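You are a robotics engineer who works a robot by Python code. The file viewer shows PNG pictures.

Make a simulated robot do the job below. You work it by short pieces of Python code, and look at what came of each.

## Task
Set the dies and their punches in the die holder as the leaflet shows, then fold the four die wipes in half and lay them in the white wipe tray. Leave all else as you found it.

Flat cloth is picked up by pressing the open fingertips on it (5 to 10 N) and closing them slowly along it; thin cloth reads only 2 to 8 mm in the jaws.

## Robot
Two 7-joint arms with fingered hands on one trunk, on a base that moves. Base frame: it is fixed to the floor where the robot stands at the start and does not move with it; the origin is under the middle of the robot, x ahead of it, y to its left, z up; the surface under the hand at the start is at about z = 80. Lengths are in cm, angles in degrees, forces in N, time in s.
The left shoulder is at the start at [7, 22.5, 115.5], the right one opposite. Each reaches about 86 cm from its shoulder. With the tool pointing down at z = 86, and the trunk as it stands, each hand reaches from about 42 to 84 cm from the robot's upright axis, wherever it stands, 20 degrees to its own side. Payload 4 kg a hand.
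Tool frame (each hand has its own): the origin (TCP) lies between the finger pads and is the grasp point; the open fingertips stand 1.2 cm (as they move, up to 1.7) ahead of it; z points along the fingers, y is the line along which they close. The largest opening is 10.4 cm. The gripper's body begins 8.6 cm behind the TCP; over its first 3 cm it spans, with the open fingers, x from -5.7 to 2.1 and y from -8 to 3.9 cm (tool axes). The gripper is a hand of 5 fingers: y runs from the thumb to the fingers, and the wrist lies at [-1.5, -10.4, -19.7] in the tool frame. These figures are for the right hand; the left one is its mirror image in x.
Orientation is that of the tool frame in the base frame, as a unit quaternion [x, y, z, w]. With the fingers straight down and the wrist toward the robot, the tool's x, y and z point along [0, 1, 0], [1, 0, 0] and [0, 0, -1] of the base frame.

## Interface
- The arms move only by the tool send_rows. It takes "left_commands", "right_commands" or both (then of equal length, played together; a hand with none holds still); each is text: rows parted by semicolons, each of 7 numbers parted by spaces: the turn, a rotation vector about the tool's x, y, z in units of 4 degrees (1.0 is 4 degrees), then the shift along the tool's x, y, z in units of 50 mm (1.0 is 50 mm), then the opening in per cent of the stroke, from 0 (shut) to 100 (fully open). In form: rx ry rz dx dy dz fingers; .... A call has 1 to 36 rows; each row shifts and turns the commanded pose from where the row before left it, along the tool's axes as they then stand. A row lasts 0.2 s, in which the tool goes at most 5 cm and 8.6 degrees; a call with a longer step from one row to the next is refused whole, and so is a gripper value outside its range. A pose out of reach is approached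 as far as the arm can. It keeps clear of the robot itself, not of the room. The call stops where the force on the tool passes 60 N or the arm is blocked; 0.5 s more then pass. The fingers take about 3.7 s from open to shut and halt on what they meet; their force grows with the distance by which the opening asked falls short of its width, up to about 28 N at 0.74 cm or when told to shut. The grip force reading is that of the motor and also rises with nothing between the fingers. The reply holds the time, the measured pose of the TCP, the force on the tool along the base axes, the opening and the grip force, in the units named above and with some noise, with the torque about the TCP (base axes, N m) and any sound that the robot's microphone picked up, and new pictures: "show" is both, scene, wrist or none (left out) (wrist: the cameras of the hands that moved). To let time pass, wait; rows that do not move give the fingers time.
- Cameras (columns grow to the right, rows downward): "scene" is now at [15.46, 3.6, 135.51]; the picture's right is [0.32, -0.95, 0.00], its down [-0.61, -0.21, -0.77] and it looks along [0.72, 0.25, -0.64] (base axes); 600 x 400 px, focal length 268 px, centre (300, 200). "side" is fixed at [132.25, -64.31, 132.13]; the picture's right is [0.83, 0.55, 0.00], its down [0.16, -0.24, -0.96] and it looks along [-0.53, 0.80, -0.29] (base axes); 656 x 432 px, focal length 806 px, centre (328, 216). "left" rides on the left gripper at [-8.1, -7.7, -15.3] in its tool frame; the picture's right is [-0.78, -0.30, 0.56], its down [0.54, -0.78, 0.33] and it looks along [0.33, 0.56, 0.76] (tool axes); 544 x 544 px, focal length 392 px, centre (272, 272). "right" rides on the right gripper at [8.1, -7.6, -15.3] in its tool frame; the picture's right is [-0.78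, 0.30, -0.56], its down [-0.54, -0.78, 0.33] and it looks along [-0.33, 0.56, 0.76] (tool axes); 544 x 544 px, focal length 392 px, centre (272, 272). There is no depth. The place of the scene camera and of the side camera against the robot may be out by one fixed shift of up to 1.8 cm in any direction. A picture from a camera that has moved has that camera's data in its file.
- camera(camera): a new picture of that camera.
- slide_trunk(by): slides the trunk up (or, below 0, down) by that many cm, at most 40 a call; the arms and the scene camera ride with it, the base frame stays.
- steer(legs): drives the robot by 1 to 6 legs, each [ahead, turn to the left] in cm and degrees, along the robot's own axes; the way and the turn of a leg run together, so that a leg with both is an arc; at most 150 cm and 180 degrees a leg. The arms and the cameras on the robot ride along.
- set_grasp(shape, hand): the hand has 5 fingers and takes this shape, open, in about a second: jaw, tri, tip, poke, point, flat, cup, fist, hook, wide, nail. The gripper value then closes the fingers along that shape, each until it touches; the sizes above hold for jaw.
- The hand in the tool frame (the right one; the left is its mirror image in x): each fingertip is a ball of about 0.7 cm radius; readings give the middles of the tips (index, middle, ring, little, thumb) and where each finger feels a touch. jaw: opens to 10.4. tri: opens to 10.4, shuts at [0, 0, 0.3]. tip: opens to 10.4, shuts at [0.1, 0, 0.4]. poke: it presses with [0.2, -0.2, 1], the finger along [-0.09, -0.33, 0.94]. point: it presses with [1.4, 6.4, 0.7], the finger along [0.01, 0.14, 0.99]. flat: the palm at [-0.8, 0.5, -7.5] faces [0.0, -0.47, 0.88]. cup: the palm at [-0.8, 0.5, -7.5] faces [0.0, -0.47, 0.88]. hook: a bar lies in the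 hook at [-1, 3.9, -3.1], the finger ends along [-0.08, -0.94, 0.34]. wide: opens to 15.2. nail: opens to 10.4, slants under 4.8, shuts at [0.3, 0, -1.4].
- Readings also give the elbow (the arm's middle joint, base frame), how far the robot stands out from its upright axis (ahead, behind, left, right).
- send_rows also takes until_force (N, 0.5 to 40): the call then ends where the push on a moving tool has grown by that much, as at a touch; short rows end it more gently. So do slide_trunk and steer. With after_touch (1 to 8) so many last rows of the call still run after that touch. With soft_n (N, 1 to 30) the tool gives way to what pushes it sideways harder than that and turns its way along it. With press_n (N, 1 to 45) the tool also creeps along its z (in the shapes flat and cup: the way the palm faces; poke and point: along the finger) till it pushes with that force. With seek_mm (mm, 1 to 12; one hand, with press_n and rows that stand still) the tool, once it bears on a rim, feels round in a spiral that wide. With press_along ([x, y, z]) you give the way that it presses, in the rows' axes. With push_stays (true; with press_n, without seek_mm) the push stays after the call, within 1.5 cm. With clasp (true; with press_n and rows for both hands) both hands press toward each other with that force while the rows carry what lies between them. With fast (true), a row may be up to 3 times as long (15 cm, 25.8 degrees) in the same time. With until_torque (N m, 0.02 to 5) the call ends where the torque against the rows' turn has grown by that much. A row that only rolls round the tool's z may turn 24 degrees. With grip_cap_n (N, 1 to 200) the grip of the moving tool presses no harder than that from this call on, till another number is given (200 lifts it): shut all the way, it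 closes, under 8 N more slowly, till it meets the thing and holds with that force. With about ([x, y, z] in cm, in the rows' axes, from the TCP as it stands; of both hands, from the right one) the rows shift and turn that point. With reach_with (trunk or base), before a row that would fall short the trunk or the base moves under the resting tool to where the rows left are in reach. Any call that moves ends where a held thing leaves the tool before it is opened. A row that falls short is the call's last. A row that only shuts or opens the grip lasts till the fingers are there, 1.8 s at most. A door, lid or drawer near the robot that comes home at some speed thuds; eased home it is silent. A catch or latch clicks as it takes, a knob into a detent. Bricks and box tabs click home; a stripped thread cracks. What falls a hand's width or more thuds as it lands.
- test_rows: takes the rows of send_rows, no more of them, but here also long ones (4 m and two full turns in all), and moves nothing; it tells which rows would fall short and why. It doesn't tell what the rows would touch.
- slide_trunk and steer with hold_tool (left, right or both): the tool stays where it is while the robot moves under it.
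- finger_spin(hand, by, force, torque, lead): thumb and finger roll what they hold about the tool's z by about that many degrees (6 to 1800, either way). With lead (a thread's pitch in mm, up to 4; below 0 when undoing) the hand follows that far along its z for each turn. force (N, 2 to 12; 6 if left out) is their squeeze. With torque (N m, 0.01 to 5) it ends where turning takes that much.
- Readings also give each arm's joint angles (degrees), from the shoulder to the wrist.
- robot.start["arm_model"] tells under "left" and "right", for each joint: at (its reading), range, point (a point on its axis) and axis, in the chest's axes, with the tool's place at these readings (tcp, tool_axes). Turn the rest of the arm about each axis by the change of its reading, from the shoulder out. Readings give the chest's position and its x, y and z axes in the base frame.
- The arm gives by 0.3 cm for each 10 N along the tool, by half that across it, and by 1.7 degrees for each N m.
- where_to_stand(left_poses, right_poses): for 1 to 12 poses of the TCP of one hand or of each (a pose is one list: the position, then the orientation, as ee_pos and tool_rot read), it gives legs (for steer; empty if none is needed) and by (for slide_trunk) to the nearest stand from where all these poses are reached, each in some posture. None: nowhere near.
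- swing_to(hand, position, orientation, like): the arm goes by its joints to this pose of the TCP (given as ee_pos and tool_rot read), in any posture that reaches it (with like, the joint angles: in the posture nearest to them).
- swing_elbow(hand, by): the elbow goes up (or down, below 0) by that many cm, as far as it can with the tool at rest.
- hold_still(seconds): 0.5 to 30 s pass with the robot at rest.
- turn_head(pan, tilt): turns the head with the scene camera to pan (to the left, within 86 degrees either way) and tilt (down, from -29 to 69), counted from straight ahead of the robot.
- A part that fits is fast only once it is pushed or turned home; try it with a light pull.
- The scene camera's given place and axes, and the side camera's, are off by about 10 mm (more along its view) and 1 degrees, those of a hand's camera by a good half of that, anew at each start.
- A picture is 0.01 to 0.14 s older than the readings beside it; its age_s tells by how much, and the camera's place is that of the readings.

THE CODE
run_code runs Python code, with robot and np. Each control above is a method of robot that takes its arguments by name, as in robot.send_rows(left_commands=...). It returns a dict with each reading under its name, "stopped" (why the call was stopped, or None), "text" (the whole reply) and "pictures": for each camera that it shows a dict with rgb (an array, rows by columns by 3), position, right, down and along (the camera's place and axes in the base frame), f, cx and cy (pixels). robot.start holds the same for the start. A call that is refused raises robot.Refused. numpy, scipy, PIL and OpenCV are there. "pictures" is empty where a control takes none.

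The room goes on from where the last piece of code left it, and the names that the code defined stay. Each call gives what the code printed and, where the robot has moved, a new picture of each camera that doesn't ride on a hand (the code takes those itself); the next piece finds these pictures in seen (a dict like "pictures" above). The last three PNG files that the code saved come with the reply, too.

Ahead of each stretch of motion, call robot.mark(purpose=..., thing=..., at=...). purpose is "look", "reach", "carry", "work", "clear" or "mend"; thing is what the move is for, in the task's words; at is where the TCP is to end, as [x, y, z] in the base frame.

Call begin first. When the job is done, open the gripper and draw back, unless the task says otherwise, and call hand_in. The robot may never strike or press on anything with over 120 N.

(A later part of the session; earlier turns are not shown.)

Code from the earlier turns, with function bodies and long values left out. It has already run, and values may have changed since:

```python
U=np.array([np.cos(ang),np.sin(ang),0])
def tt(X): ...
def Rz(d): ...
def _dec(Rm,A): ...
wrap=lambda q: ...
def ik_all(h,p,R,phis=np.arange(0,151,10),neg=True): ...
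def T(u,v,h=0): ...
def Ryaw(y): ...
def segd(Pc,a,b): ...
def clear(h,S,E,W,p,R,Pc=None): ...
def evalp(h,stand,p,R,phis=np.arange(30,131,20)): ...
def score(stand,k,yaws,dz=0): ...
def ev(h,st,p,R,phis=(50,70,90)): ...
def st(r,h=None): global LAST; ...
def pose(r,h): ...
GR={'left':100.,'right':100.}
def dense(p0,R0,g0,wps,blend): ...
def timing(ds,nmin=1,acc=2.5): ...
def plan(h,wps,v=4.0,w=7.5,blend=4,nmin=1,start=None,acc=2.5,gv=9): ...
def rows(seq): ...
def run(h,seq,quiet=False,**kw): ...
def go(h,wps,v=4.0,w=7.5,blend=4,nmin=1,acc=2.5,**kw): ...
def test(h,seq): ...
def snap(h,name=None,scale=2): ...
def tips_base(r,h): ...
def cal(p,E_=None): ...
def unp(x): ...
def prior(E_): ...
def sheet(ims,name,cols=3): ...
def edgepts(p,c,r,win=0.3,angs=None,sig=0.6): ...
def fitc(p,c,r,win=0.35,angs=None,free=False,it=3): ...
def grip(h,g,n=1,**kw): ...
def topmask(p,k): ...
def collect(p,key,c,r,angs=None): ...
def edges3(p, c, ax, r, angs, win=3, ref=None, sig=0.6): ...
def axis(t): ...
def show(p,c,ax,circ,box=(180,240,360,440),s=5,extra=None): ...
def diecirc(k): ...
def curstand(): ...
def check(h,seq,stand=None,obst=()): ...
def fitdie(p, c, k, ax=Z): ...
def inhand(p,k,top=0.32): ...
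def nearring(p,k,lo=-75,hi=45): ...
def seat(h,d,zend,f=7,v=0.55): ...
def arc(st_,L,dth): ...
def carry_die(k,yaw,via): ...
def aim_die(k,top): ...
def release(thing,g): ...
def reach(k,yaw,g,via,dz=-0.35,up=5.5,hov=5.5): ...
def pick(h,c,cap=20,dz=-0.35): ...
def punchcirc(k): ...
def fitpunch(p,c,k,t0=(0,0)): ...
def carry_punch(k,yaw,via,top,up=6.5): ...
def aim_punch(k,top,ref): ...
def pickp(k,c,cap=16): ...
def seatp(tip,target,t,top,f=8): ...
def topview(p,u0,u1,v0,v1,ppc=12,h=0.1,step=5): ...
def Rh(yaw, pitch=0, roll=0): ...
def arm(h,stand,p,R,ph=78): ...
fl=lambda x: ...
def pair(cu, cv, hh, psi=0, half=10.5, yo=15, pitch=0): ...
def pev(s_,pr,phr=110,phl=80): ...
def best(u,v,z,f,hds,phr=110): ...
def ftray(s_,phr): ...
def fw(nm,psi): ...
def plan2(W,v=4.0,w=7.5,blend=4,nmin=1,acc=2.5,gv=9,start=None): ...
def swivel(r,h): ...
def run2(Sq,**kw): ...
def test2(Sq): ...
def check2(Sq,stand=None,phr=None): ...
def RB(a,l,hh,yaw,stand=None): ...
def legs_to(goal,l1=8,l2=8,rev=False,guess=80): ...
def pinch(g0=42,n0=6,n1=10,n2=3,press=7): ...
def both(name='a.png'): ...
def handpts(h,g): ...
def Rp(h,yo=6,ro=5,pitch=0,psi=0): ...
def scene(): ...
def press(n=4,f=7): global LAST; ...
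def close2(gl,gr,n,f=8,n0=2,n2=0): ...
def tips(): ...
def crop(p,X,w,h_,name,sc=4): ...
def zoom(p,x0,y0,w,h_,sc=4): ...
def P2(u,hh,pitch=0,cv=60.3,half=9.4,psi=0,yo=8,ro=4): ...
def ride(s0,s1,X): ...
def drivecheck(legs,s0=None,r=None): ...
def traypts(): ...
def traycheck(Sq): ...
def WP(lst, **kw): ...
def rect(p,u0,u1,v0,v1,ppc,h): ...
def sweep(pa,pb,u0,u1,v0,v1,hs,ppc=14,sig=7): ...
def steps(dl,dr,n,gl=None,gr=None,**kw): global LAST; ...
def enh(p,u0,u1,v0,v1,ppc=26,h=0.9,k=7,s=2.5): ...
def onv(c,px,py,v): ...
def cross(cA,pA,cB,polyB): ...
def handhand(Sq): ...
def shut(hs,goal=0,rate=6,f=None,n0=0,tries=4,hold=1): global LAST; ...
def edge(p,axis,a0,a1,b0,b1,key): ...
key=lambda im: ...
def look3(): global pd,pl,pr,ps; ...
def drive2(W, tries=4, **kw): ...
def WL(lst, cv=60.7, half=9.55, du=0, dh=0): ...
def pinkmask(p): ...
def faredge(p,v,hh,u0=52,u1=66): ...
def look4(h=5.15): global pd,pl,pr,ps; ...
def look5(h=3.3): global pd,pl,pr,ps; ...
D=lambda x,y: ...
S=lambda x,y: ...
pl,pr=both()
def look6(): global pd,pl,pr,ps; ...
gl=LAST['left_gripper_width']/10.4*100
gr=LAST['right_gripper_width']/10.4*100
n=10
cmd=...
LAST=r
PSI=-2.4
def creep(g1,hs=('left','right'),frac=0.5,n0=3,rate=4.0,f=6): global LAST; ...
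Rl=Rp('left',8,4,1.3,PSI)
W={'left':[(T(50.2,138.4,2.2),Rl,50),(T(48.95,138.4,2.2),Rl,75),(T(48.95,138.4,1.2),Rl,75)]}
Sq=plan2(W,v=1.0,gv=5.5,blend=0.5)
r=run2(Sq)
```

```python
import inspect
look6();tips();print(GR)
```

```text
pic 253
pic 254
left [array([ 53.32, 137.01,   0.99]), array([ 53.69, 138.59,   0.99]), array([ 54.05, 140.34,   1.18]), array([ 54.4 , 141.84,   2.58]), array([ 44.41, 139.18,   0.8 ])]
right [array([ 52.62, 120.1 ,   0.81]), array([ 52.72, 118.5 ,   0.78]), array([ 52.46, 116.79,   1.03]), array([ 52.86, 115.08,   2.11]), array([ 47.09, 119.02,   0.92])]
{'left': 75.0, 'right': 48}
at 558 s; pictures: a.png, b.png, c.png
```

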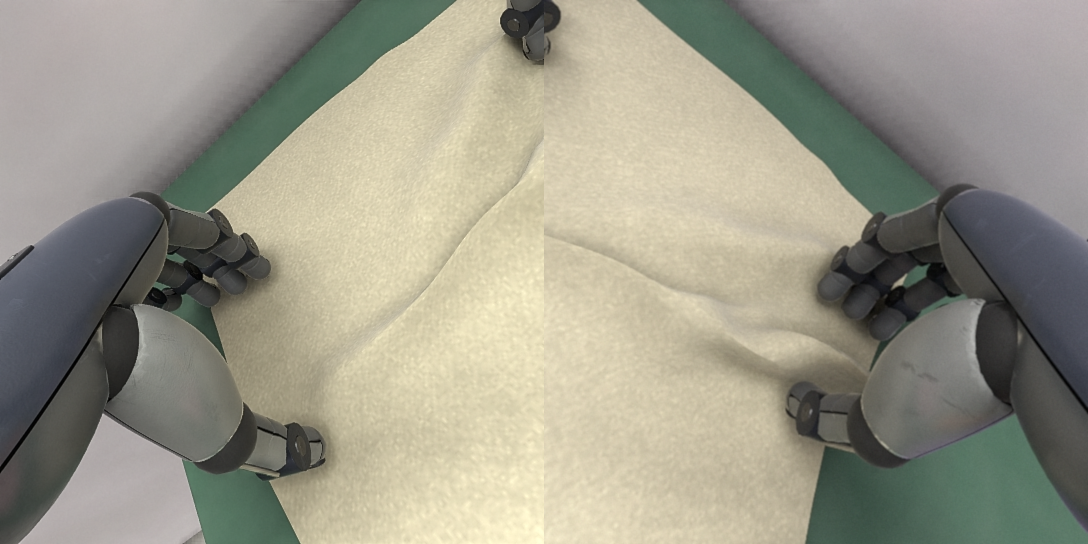

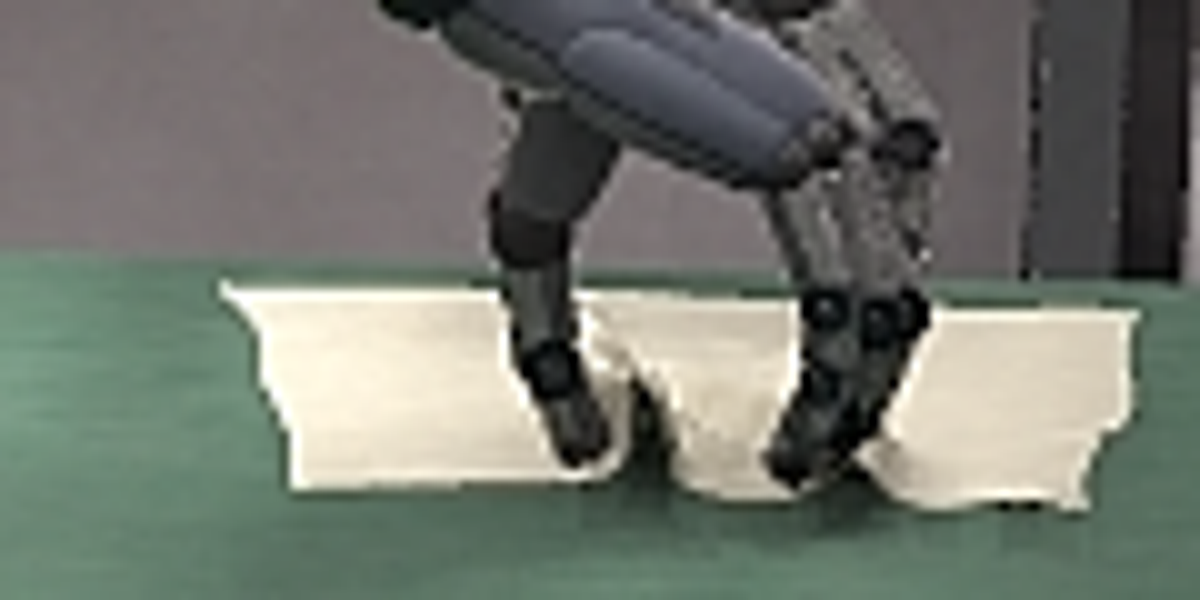

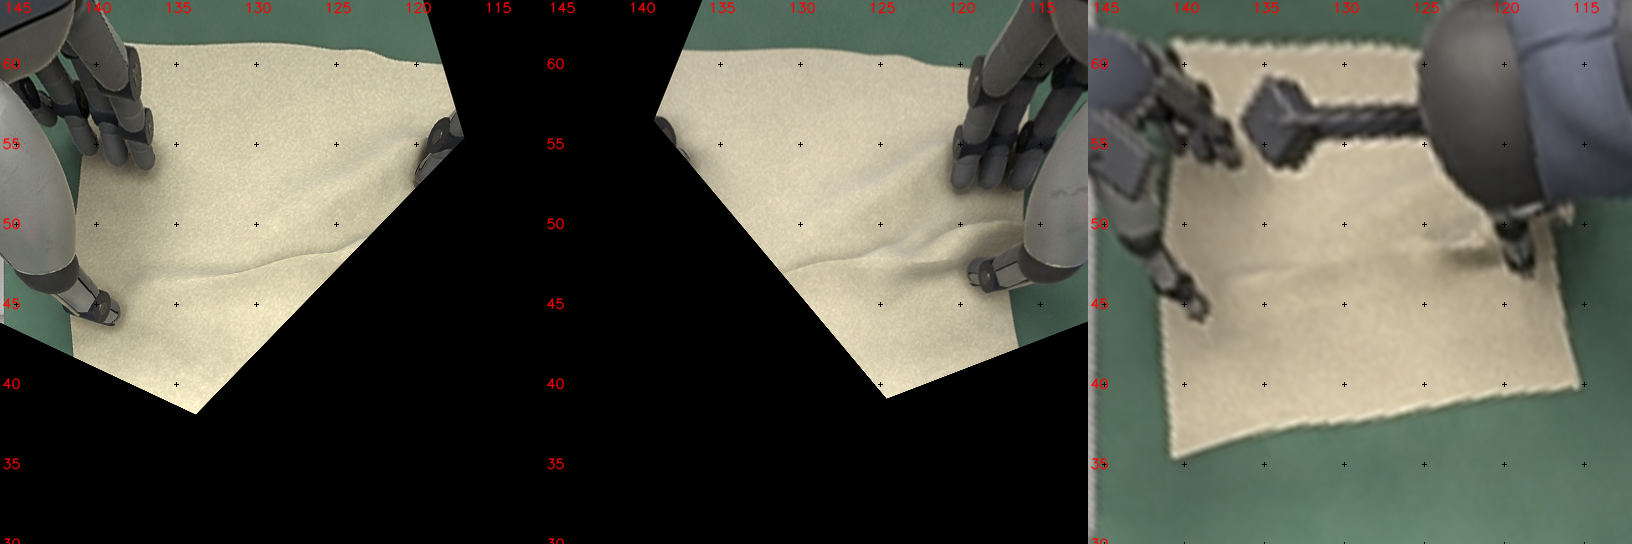

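```python
robot.mark(purpose='work',thing='cream die wipe',at=[float(x) for x in T(50.6,138.4,1.2)])
r=creep(44,hs=('left',))
look6()
```

```text
t 560.6 None [(array([ 50.75, 138.22,   1.31]), [1.4, -1.0, 5.1], 4.72, 0.0), (array([ 49.74, 119.17,   1.16]), [-0.4, 0.9, 5.0], 4.3, 0.3)]
left [array([ 53.61, 137.16,   1.05]), array([ 53.86, 138.72,   0.89]), array([ 54.34, 140.45,   1.2 ]), array([ 54.65, 141.85,   2.32]), array([ 47.62, 138.7 ,   0.92])]
right [array([ 52.59, 120.07,   0.81]), array([ 52.69, 118.47,   0.78]), array([ 52.43, 116.76,   1.02]), array([ 52.83, 115.05,   2.1 ]), array([ 47.06, 119.  ,   0.92])]
pic 255
pic 256
at 561 s; pictures: scene, side, a.png, b.png, c.png
```

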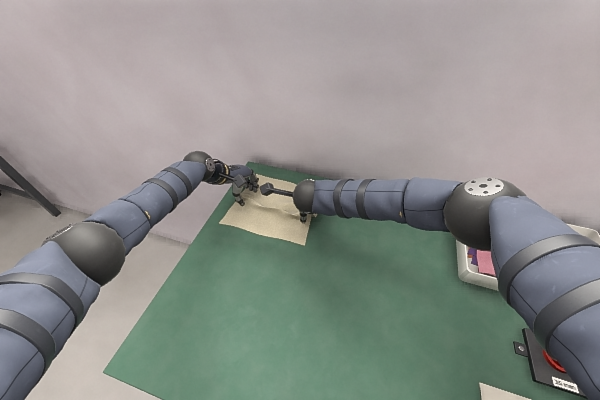

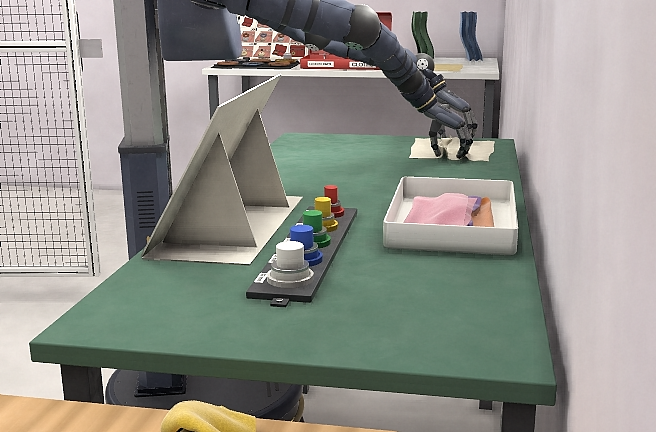

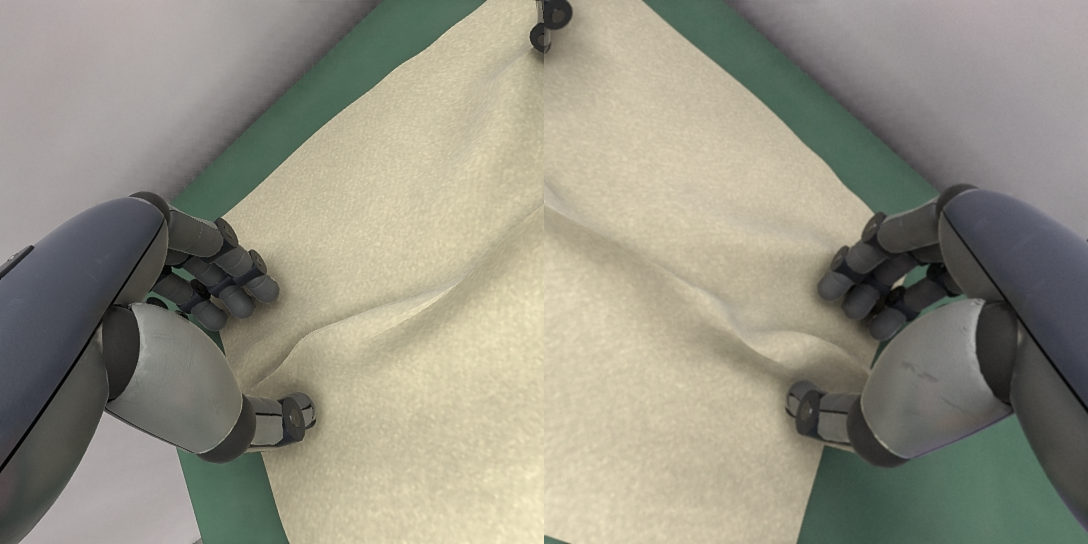

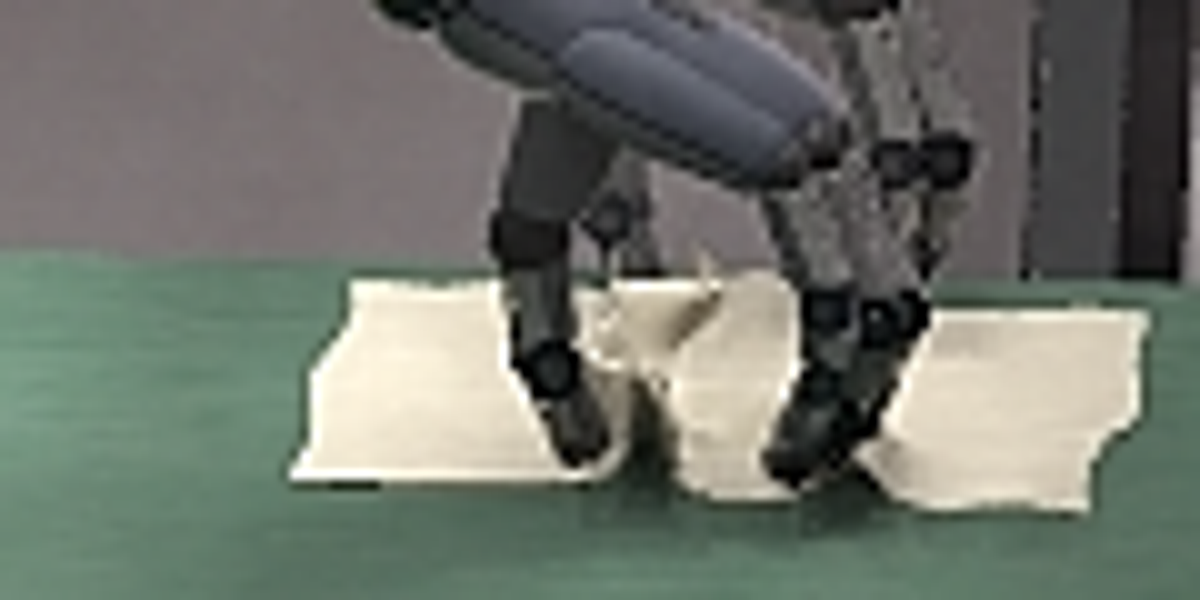

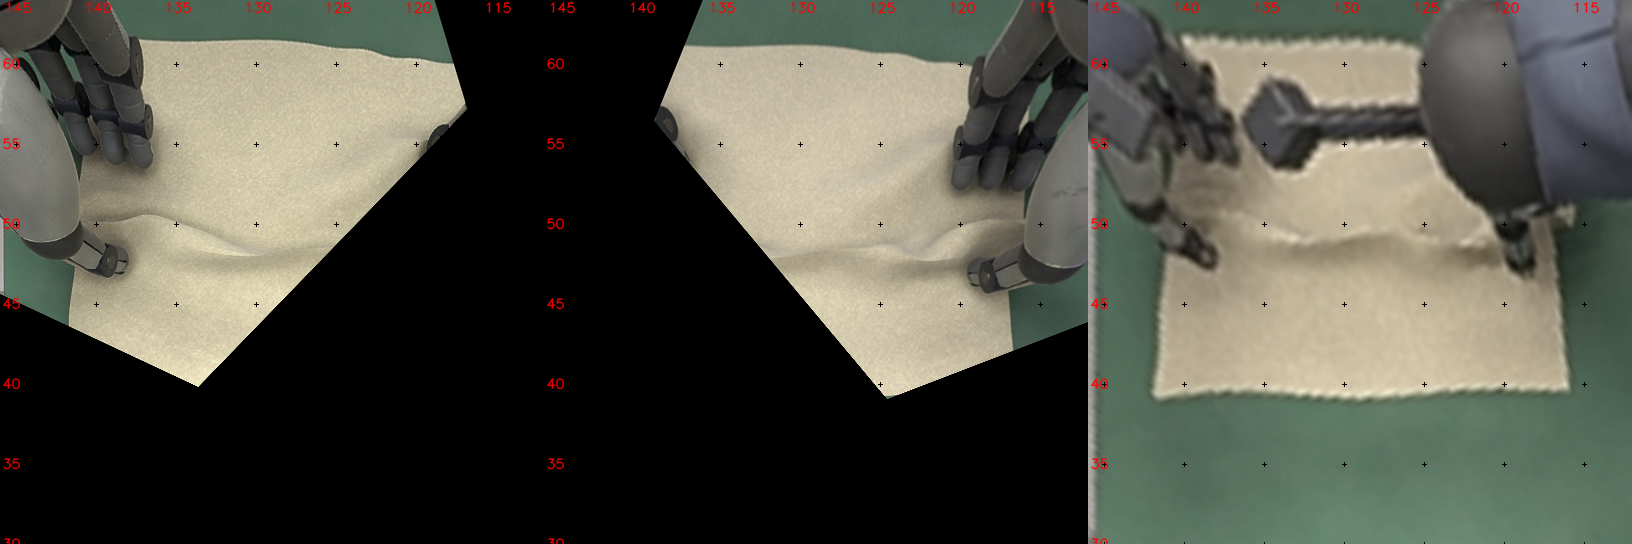

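```python
r=creep(20,frac=-0.5)
look6()
```

```text
t 563.1 None [(array([ 49.64, 138.32,   1.12]), [5.3, 2.5, 6.5], 2.27, 8.1), (array([ 49.14, 119.12,   1.09]), [4.2, 0.8, 7.9], 1.74, 1.6)]
left [array([ 50.82, 137.45,   0.8 ]), array([ 51.98, 138.97,   0.82]), array([ 51.61, 140.8 ,   0.95]), array([ 51.98, 142.3 ,   2.1 ]), array([ 48.85, 138.37,   1.07])]
right [array([ 50.59, 119.86,   0.89]), array([ 51.03, 118.26,   0.8 ]), array([ 50.47, 116.54,   1.05]), array([ 50.96, 114.97,   2.07]), array([ 48.09, 118.99,   0.93])]
pic 257
pic 258
at 563 s; pictures: scene, side, a.png, b.png, c.png
```

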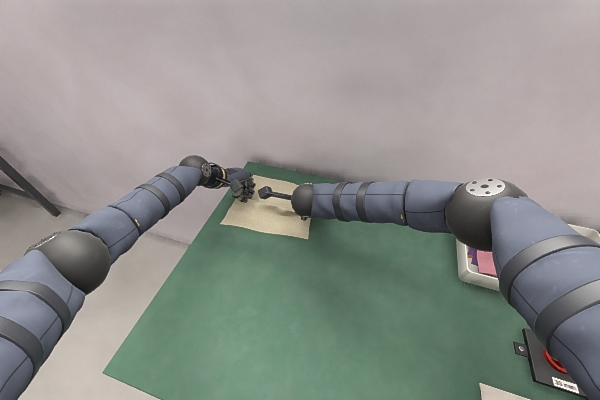

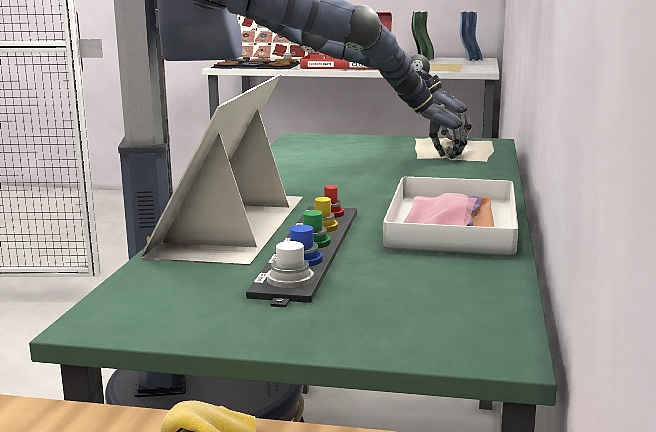

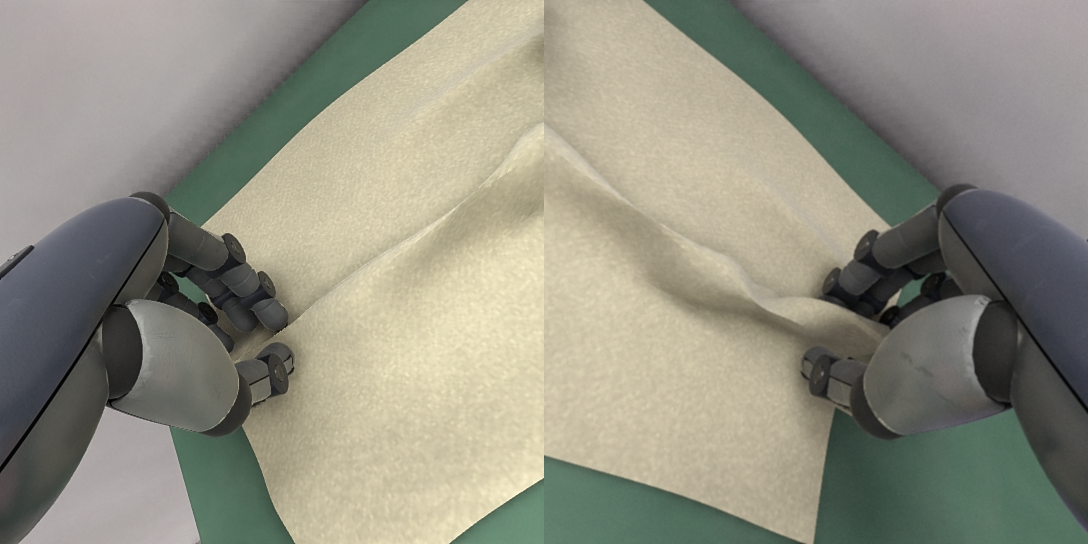

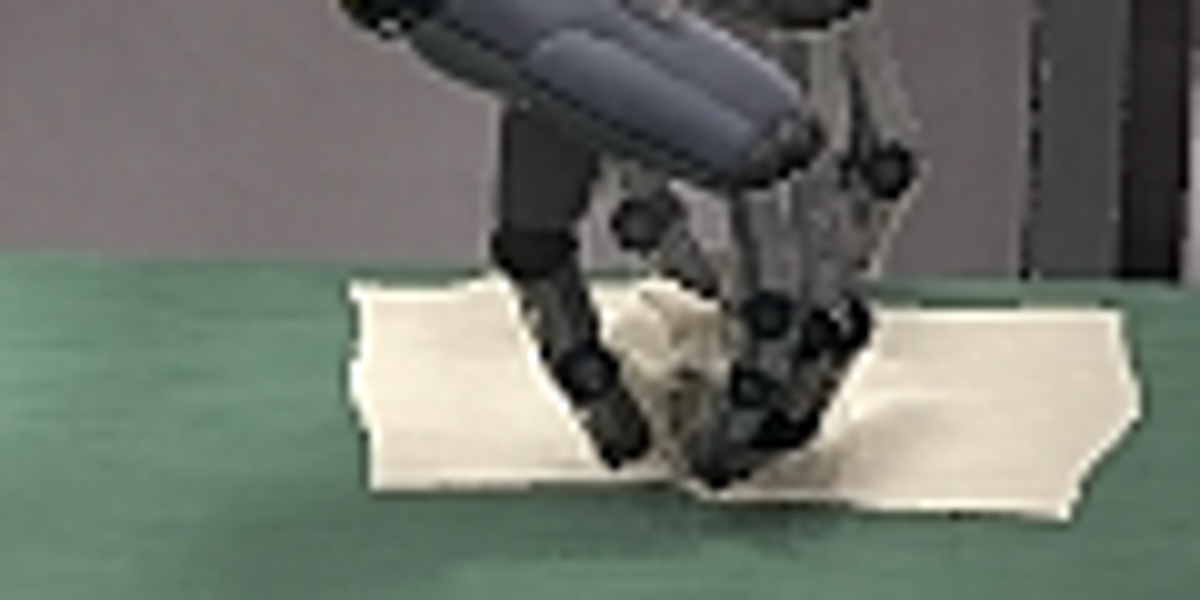

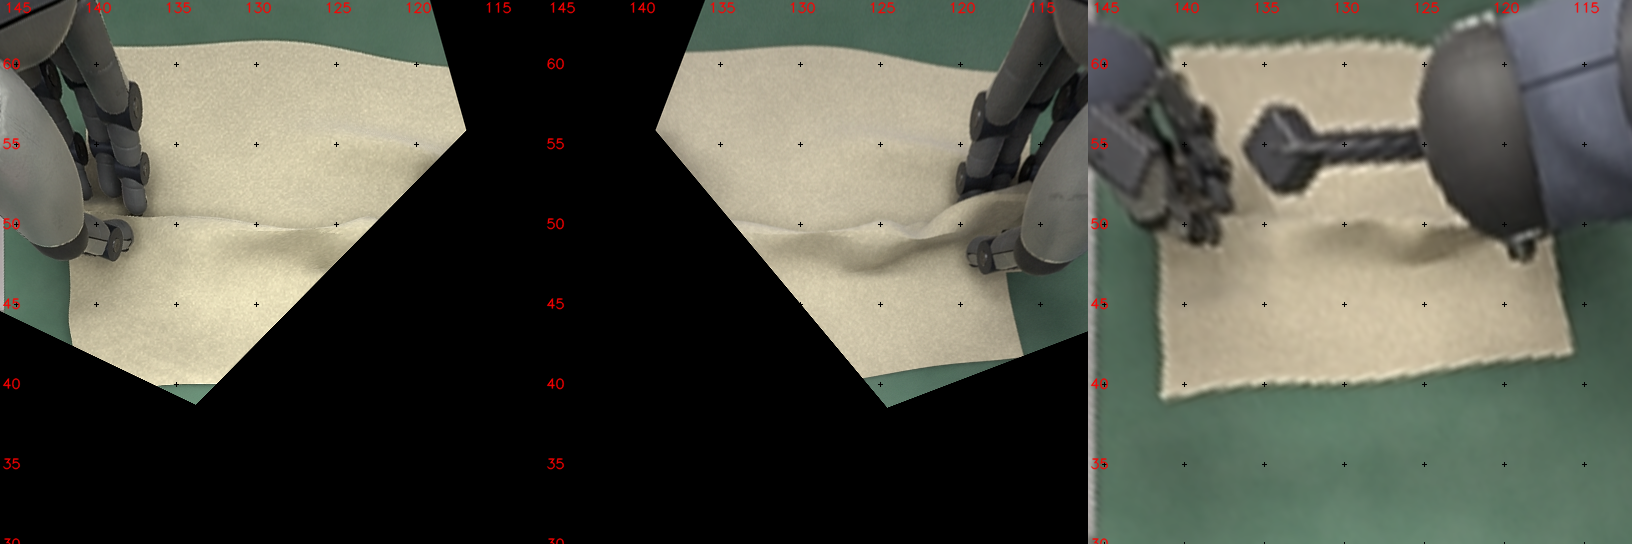

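```python
sheet([zoom(pl,120,220,240,240,4),zoom(pr,200,220,240,240,4)],'b.png',2)
```

```text
at 563 s; pictures: b.png
```

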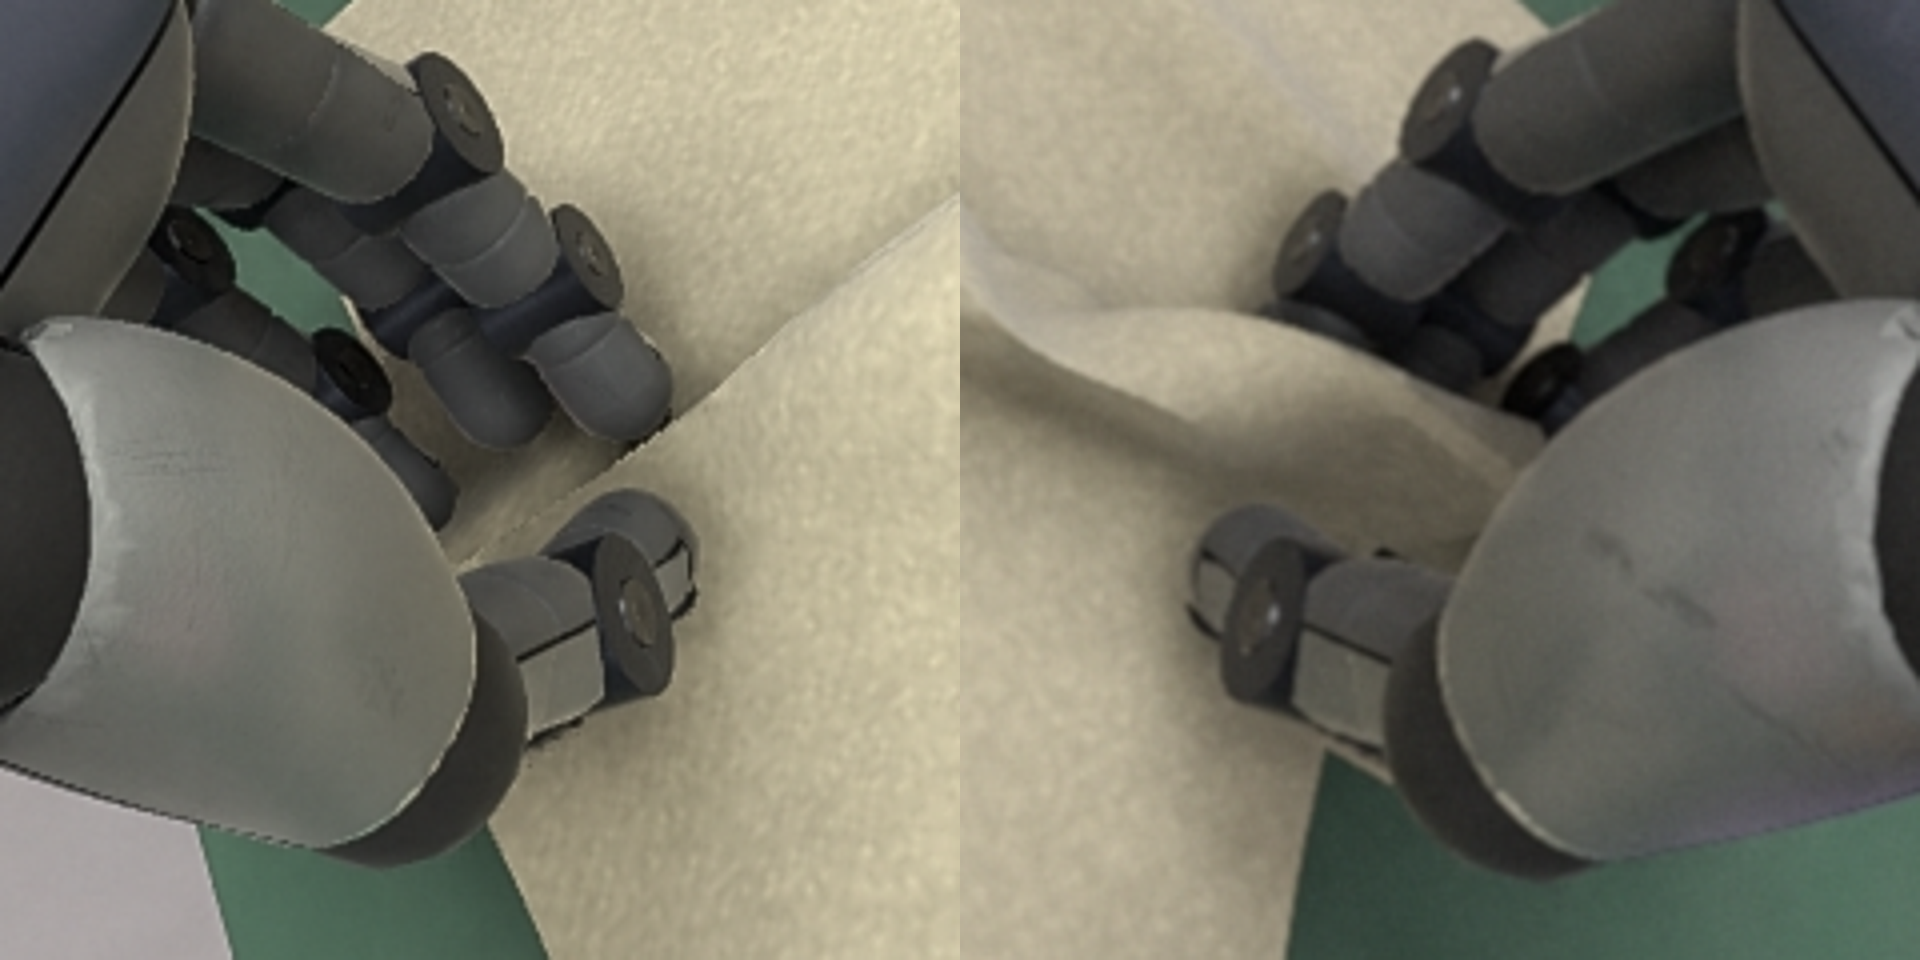

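```python
def stroke(S,n=8,n0=2,f=6):
    # S: hand -> (grip at the end, shift of the TCP along u)
    global LAST
    cmd={}
    for h,(g,du) in S.items():
        p,R=pose(LAST,h);Dv=R.T@(U*du)/n/5.0;g0=GR[h]
        cmd[h+'_commands']='; '.join(['0 0 0 0 0 0 %.1f'%g0]*n0+['0 0 0 %.4f %.4f %.4f %.1f'%(*Dv,x) for x in np.linspace(g0,g,n+1)[1:]])
    r=robot.send_rows(**cmd,press_n=f);LAST=r
    for h in S: GR[h]=r[h+'_gripper_width']/10.4*100 if r['stopped'] else S[h][0]
    print('t',r['time_s'],r['stopped'],[(tt(r[h+'_ee_pos']),r[h+'_wrist_force'],r[h+'_gripper_width'],r[h+'_grip_force']) for h in('left','right')]);tips()
    return r
robot.mark(purpose='mend',thing='cream die wipe',at=[float(x) for x in T(47.8,138.4,1.2)])
r=stroke({'left':(50,-1.7),'right':(45,-1.45)},n=8,n0=0)
look6()
```

```text
t 565.4 None [(array([ 47.84, 138.21,   1.24]), [0.0, 0.0, 7.8], 5.12, 13.8), (array([ 47.32, 119.19,   1.18]), [-0.1, -1.5, 9.2], 5.04, 26.4)]
left [array([ 50.64, 137.02,   0.98]), array([ 51.2 , 138.7 ,   0.91]), array([ 51.23, 140.49,   1.07]), array([ 51.64, 141.91,   2.2 ]), array([ 44.52, 138.76,   0.81])]
right [array([ 49.71, 120.02,   0.99]), array([ 50.51, 118.33,   0.87]), array([ 50.35, 116.82,   1.05]), array([ 50.63, 115.16,   2.12]), array([ 43.93, 118.81,   0.74])]
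pic 259
pic 260
at 566 s; pictures: scene, side, a.png, b.png, c.png
```

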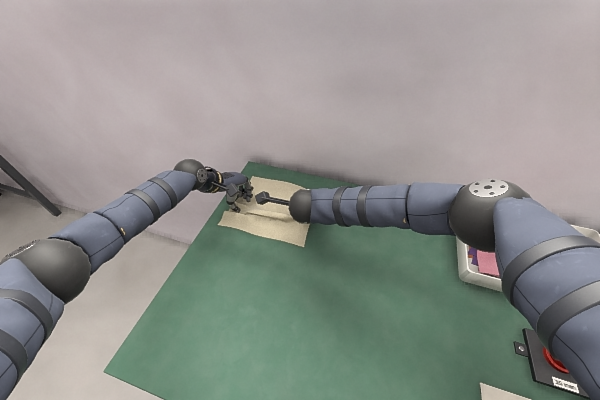

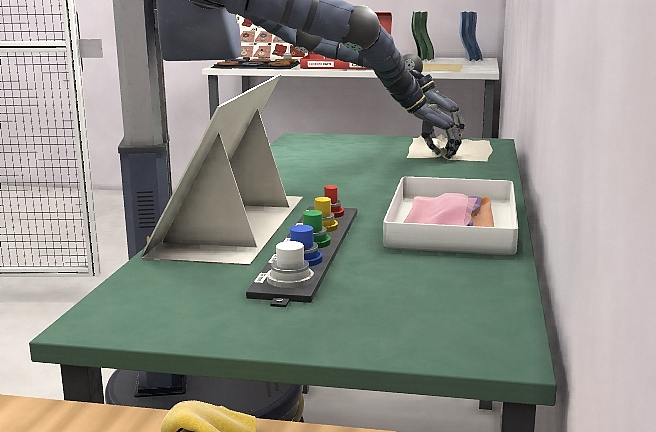

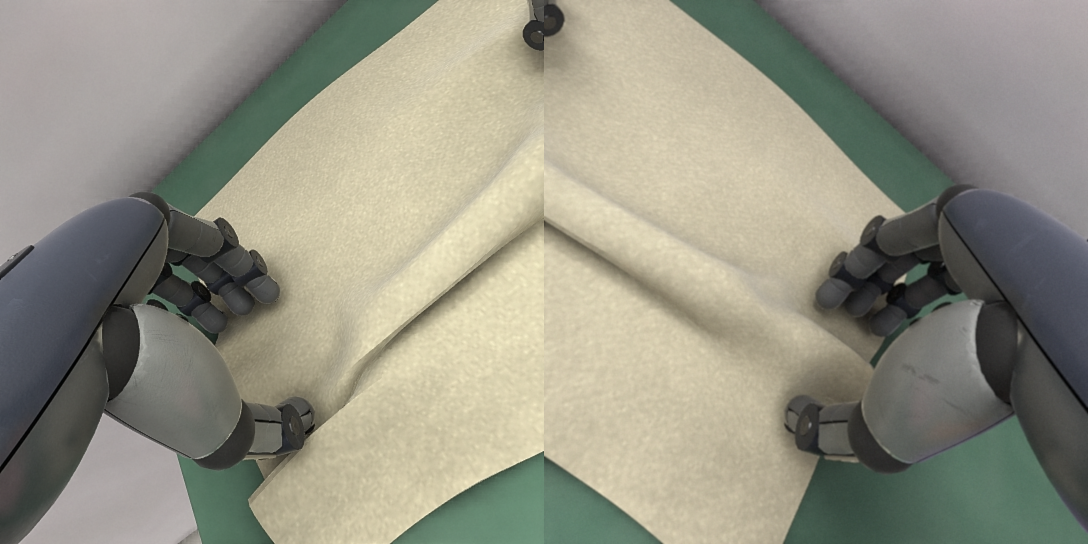

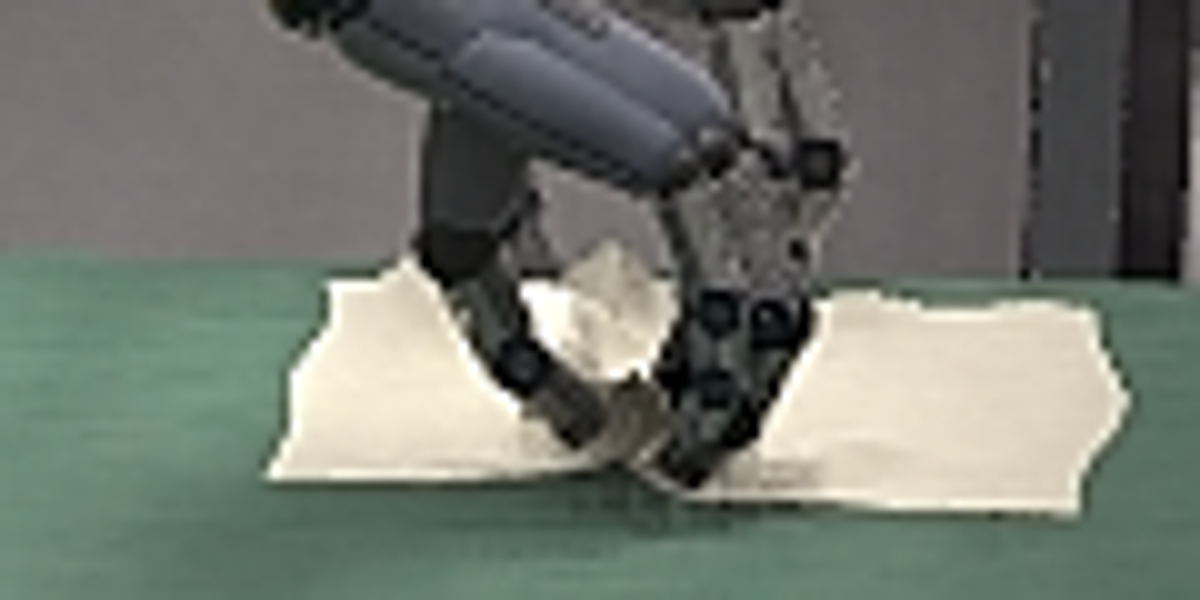

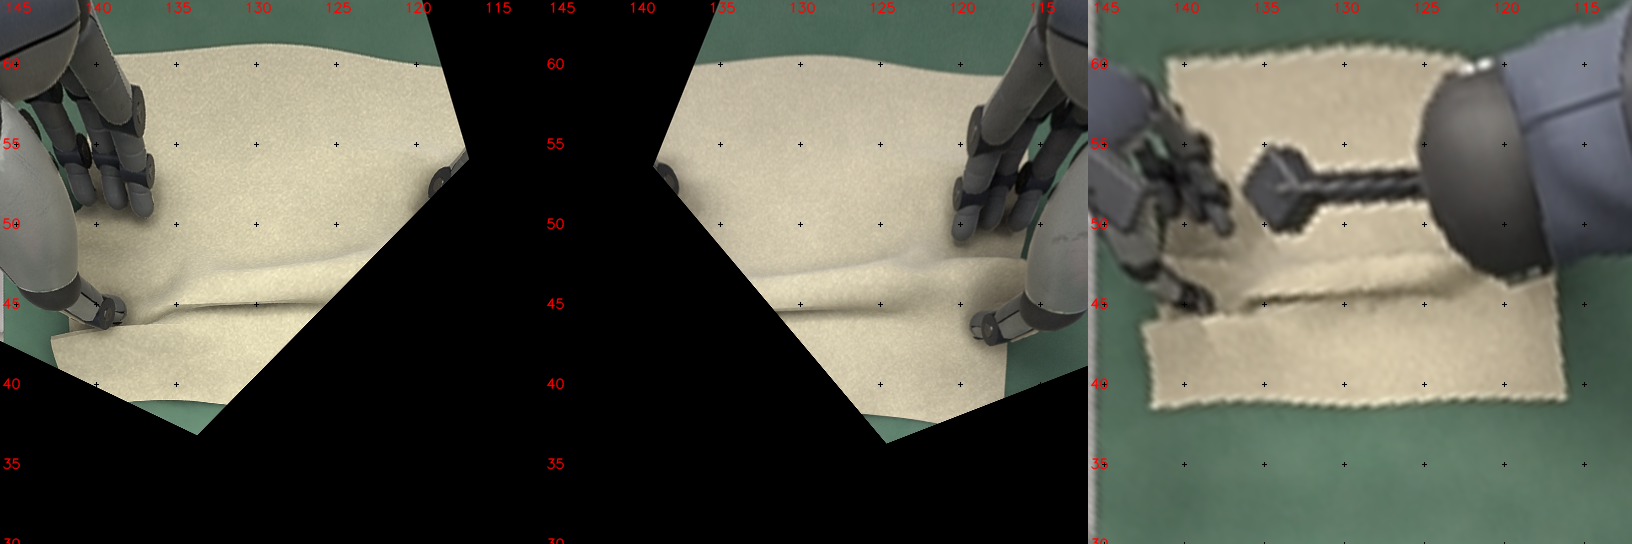

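```python
def avgpic(cam,n=6):
    ps_=[robot.camera(camera=cam)['pictures'][cam] for i in range(n)]
    p=dict(ps_[-1]);p['rgb']=np.mean([q['rgb'].astype(float) for q in ps_],0).round().astype(np.uint8);p['cam']=cam;return p
pd=avgpic('side');pr=avgpic('right',3)
def gam(a,g=0.7): return (255*(a/255.)**g).astype(np.uint8)
sheet([gam(zoom(pd,402,128,96,40,16))],'b.png',1)
sheet([gam(zoom(pr,100,180,300,364,3),0.9)],'c.png',1)
```

```text
at 567 s; pictures: b.png, c.png
```

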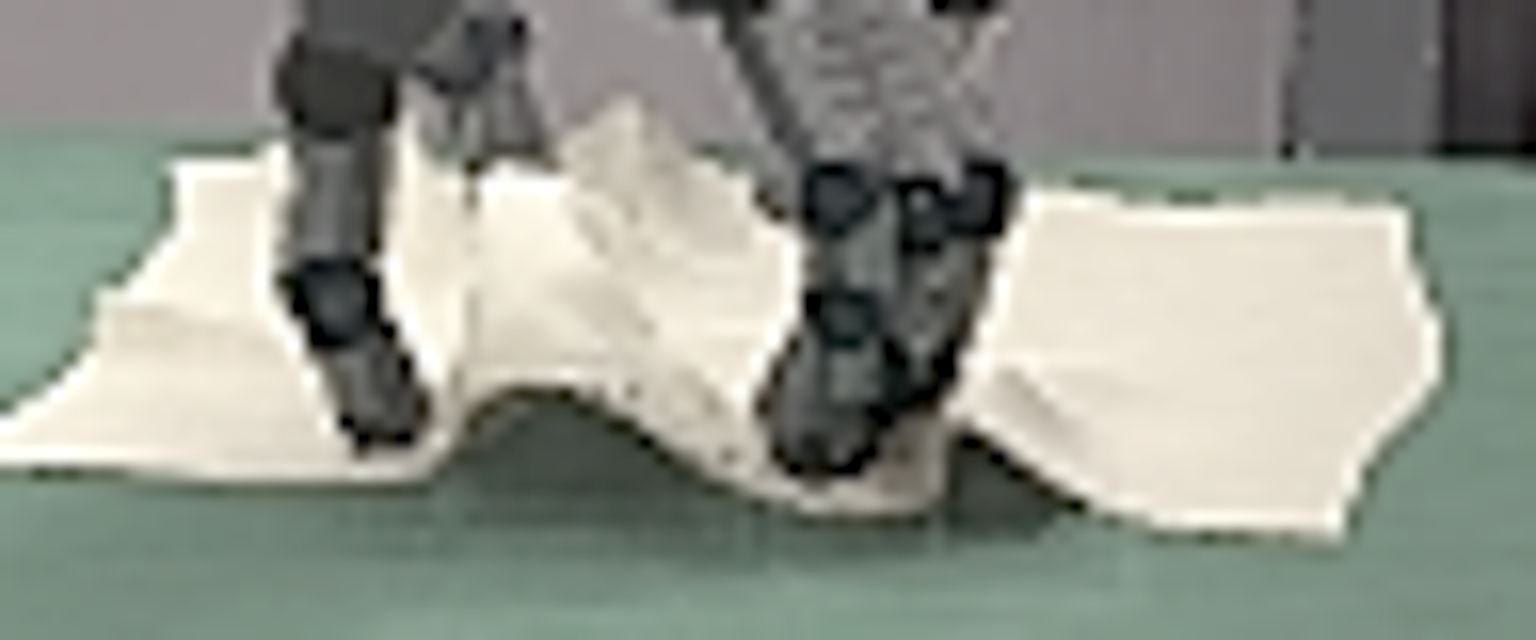

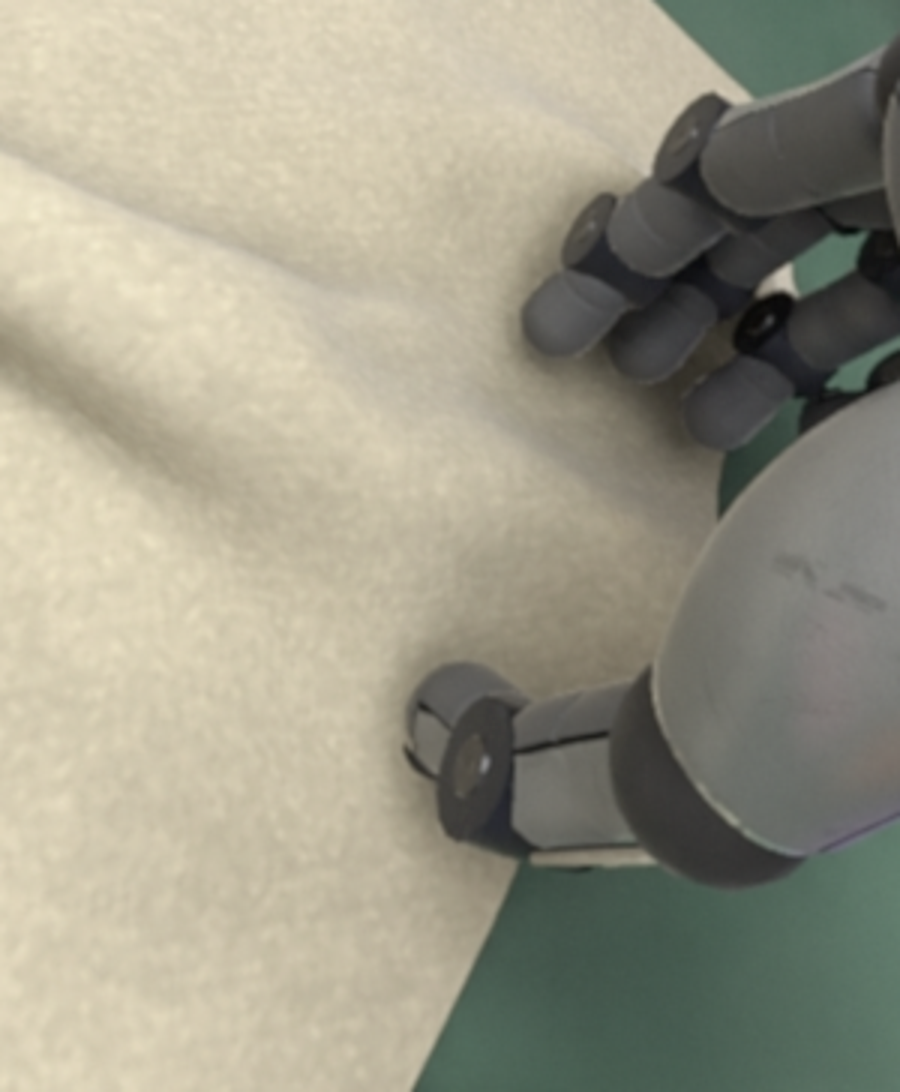

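```python
r=robot.camera(camera='side');print([k for k in r.keys()])
if 'left_ee_pos' in r:
    LAST=r
    print([(tt(r[h+'_ee_pos']),r[h+'_wrist_force'],r[h+'_gripper_width'],r[h+'_grip_force']) for h in('left','right')]);tips()
look6()
```

```text
['stopped', 'text', 'taken', 'pictures']
pic 261
pic 262
at 567 s; pictures: a.png, b.png, c.png
```

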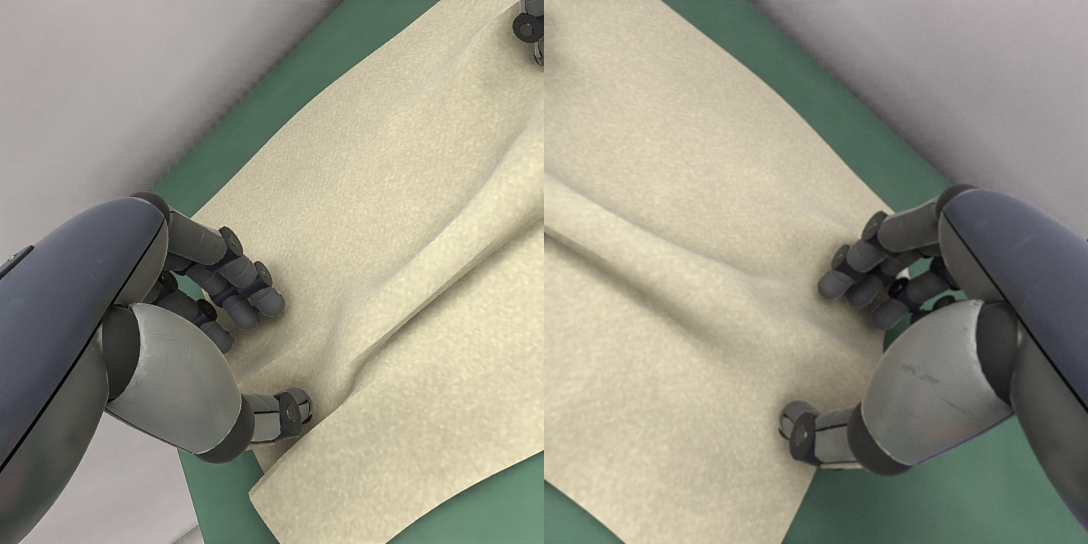

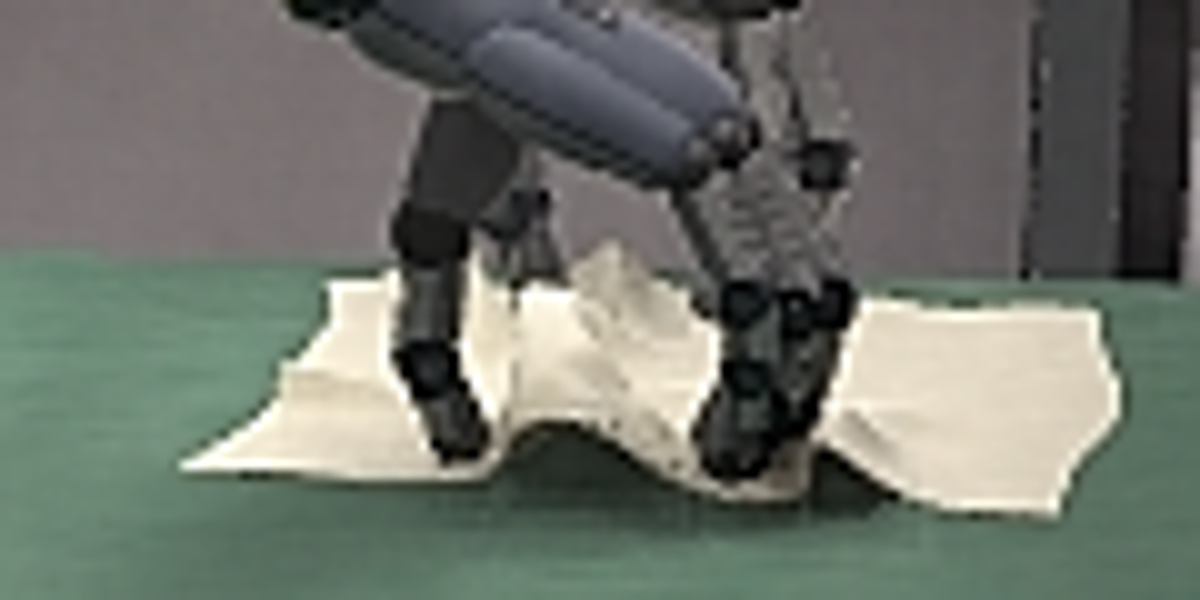

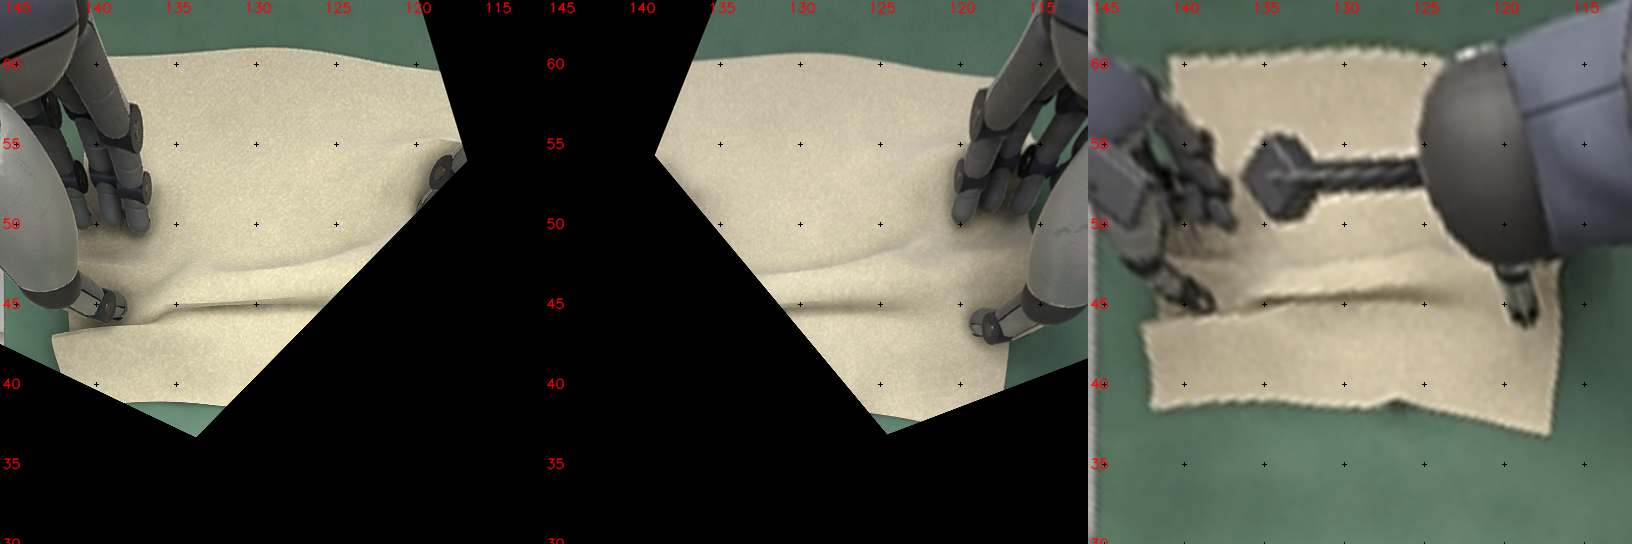

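```python
r=robot.test_rows(right_commands='0 0 0 0 0 0 45');print(r['text'][:1500]);print(list(r.keys()))
```

```text
every row is in reach
right fingertips at the last pose, as now bent (base frame): [[46.0, 125.9, 85.5], [47.3, 124.6, 85.4], [47.7, 122.8, 85.6], [48.5, 121.6, 86.9], [40.4, 122.2, 85.5]]
['stopped', 'text', 'every row is in reach', 'right fingertips at the last pose, as now bent (base frame)', 'pictures']
at 567 s; pictures: scene, side
```

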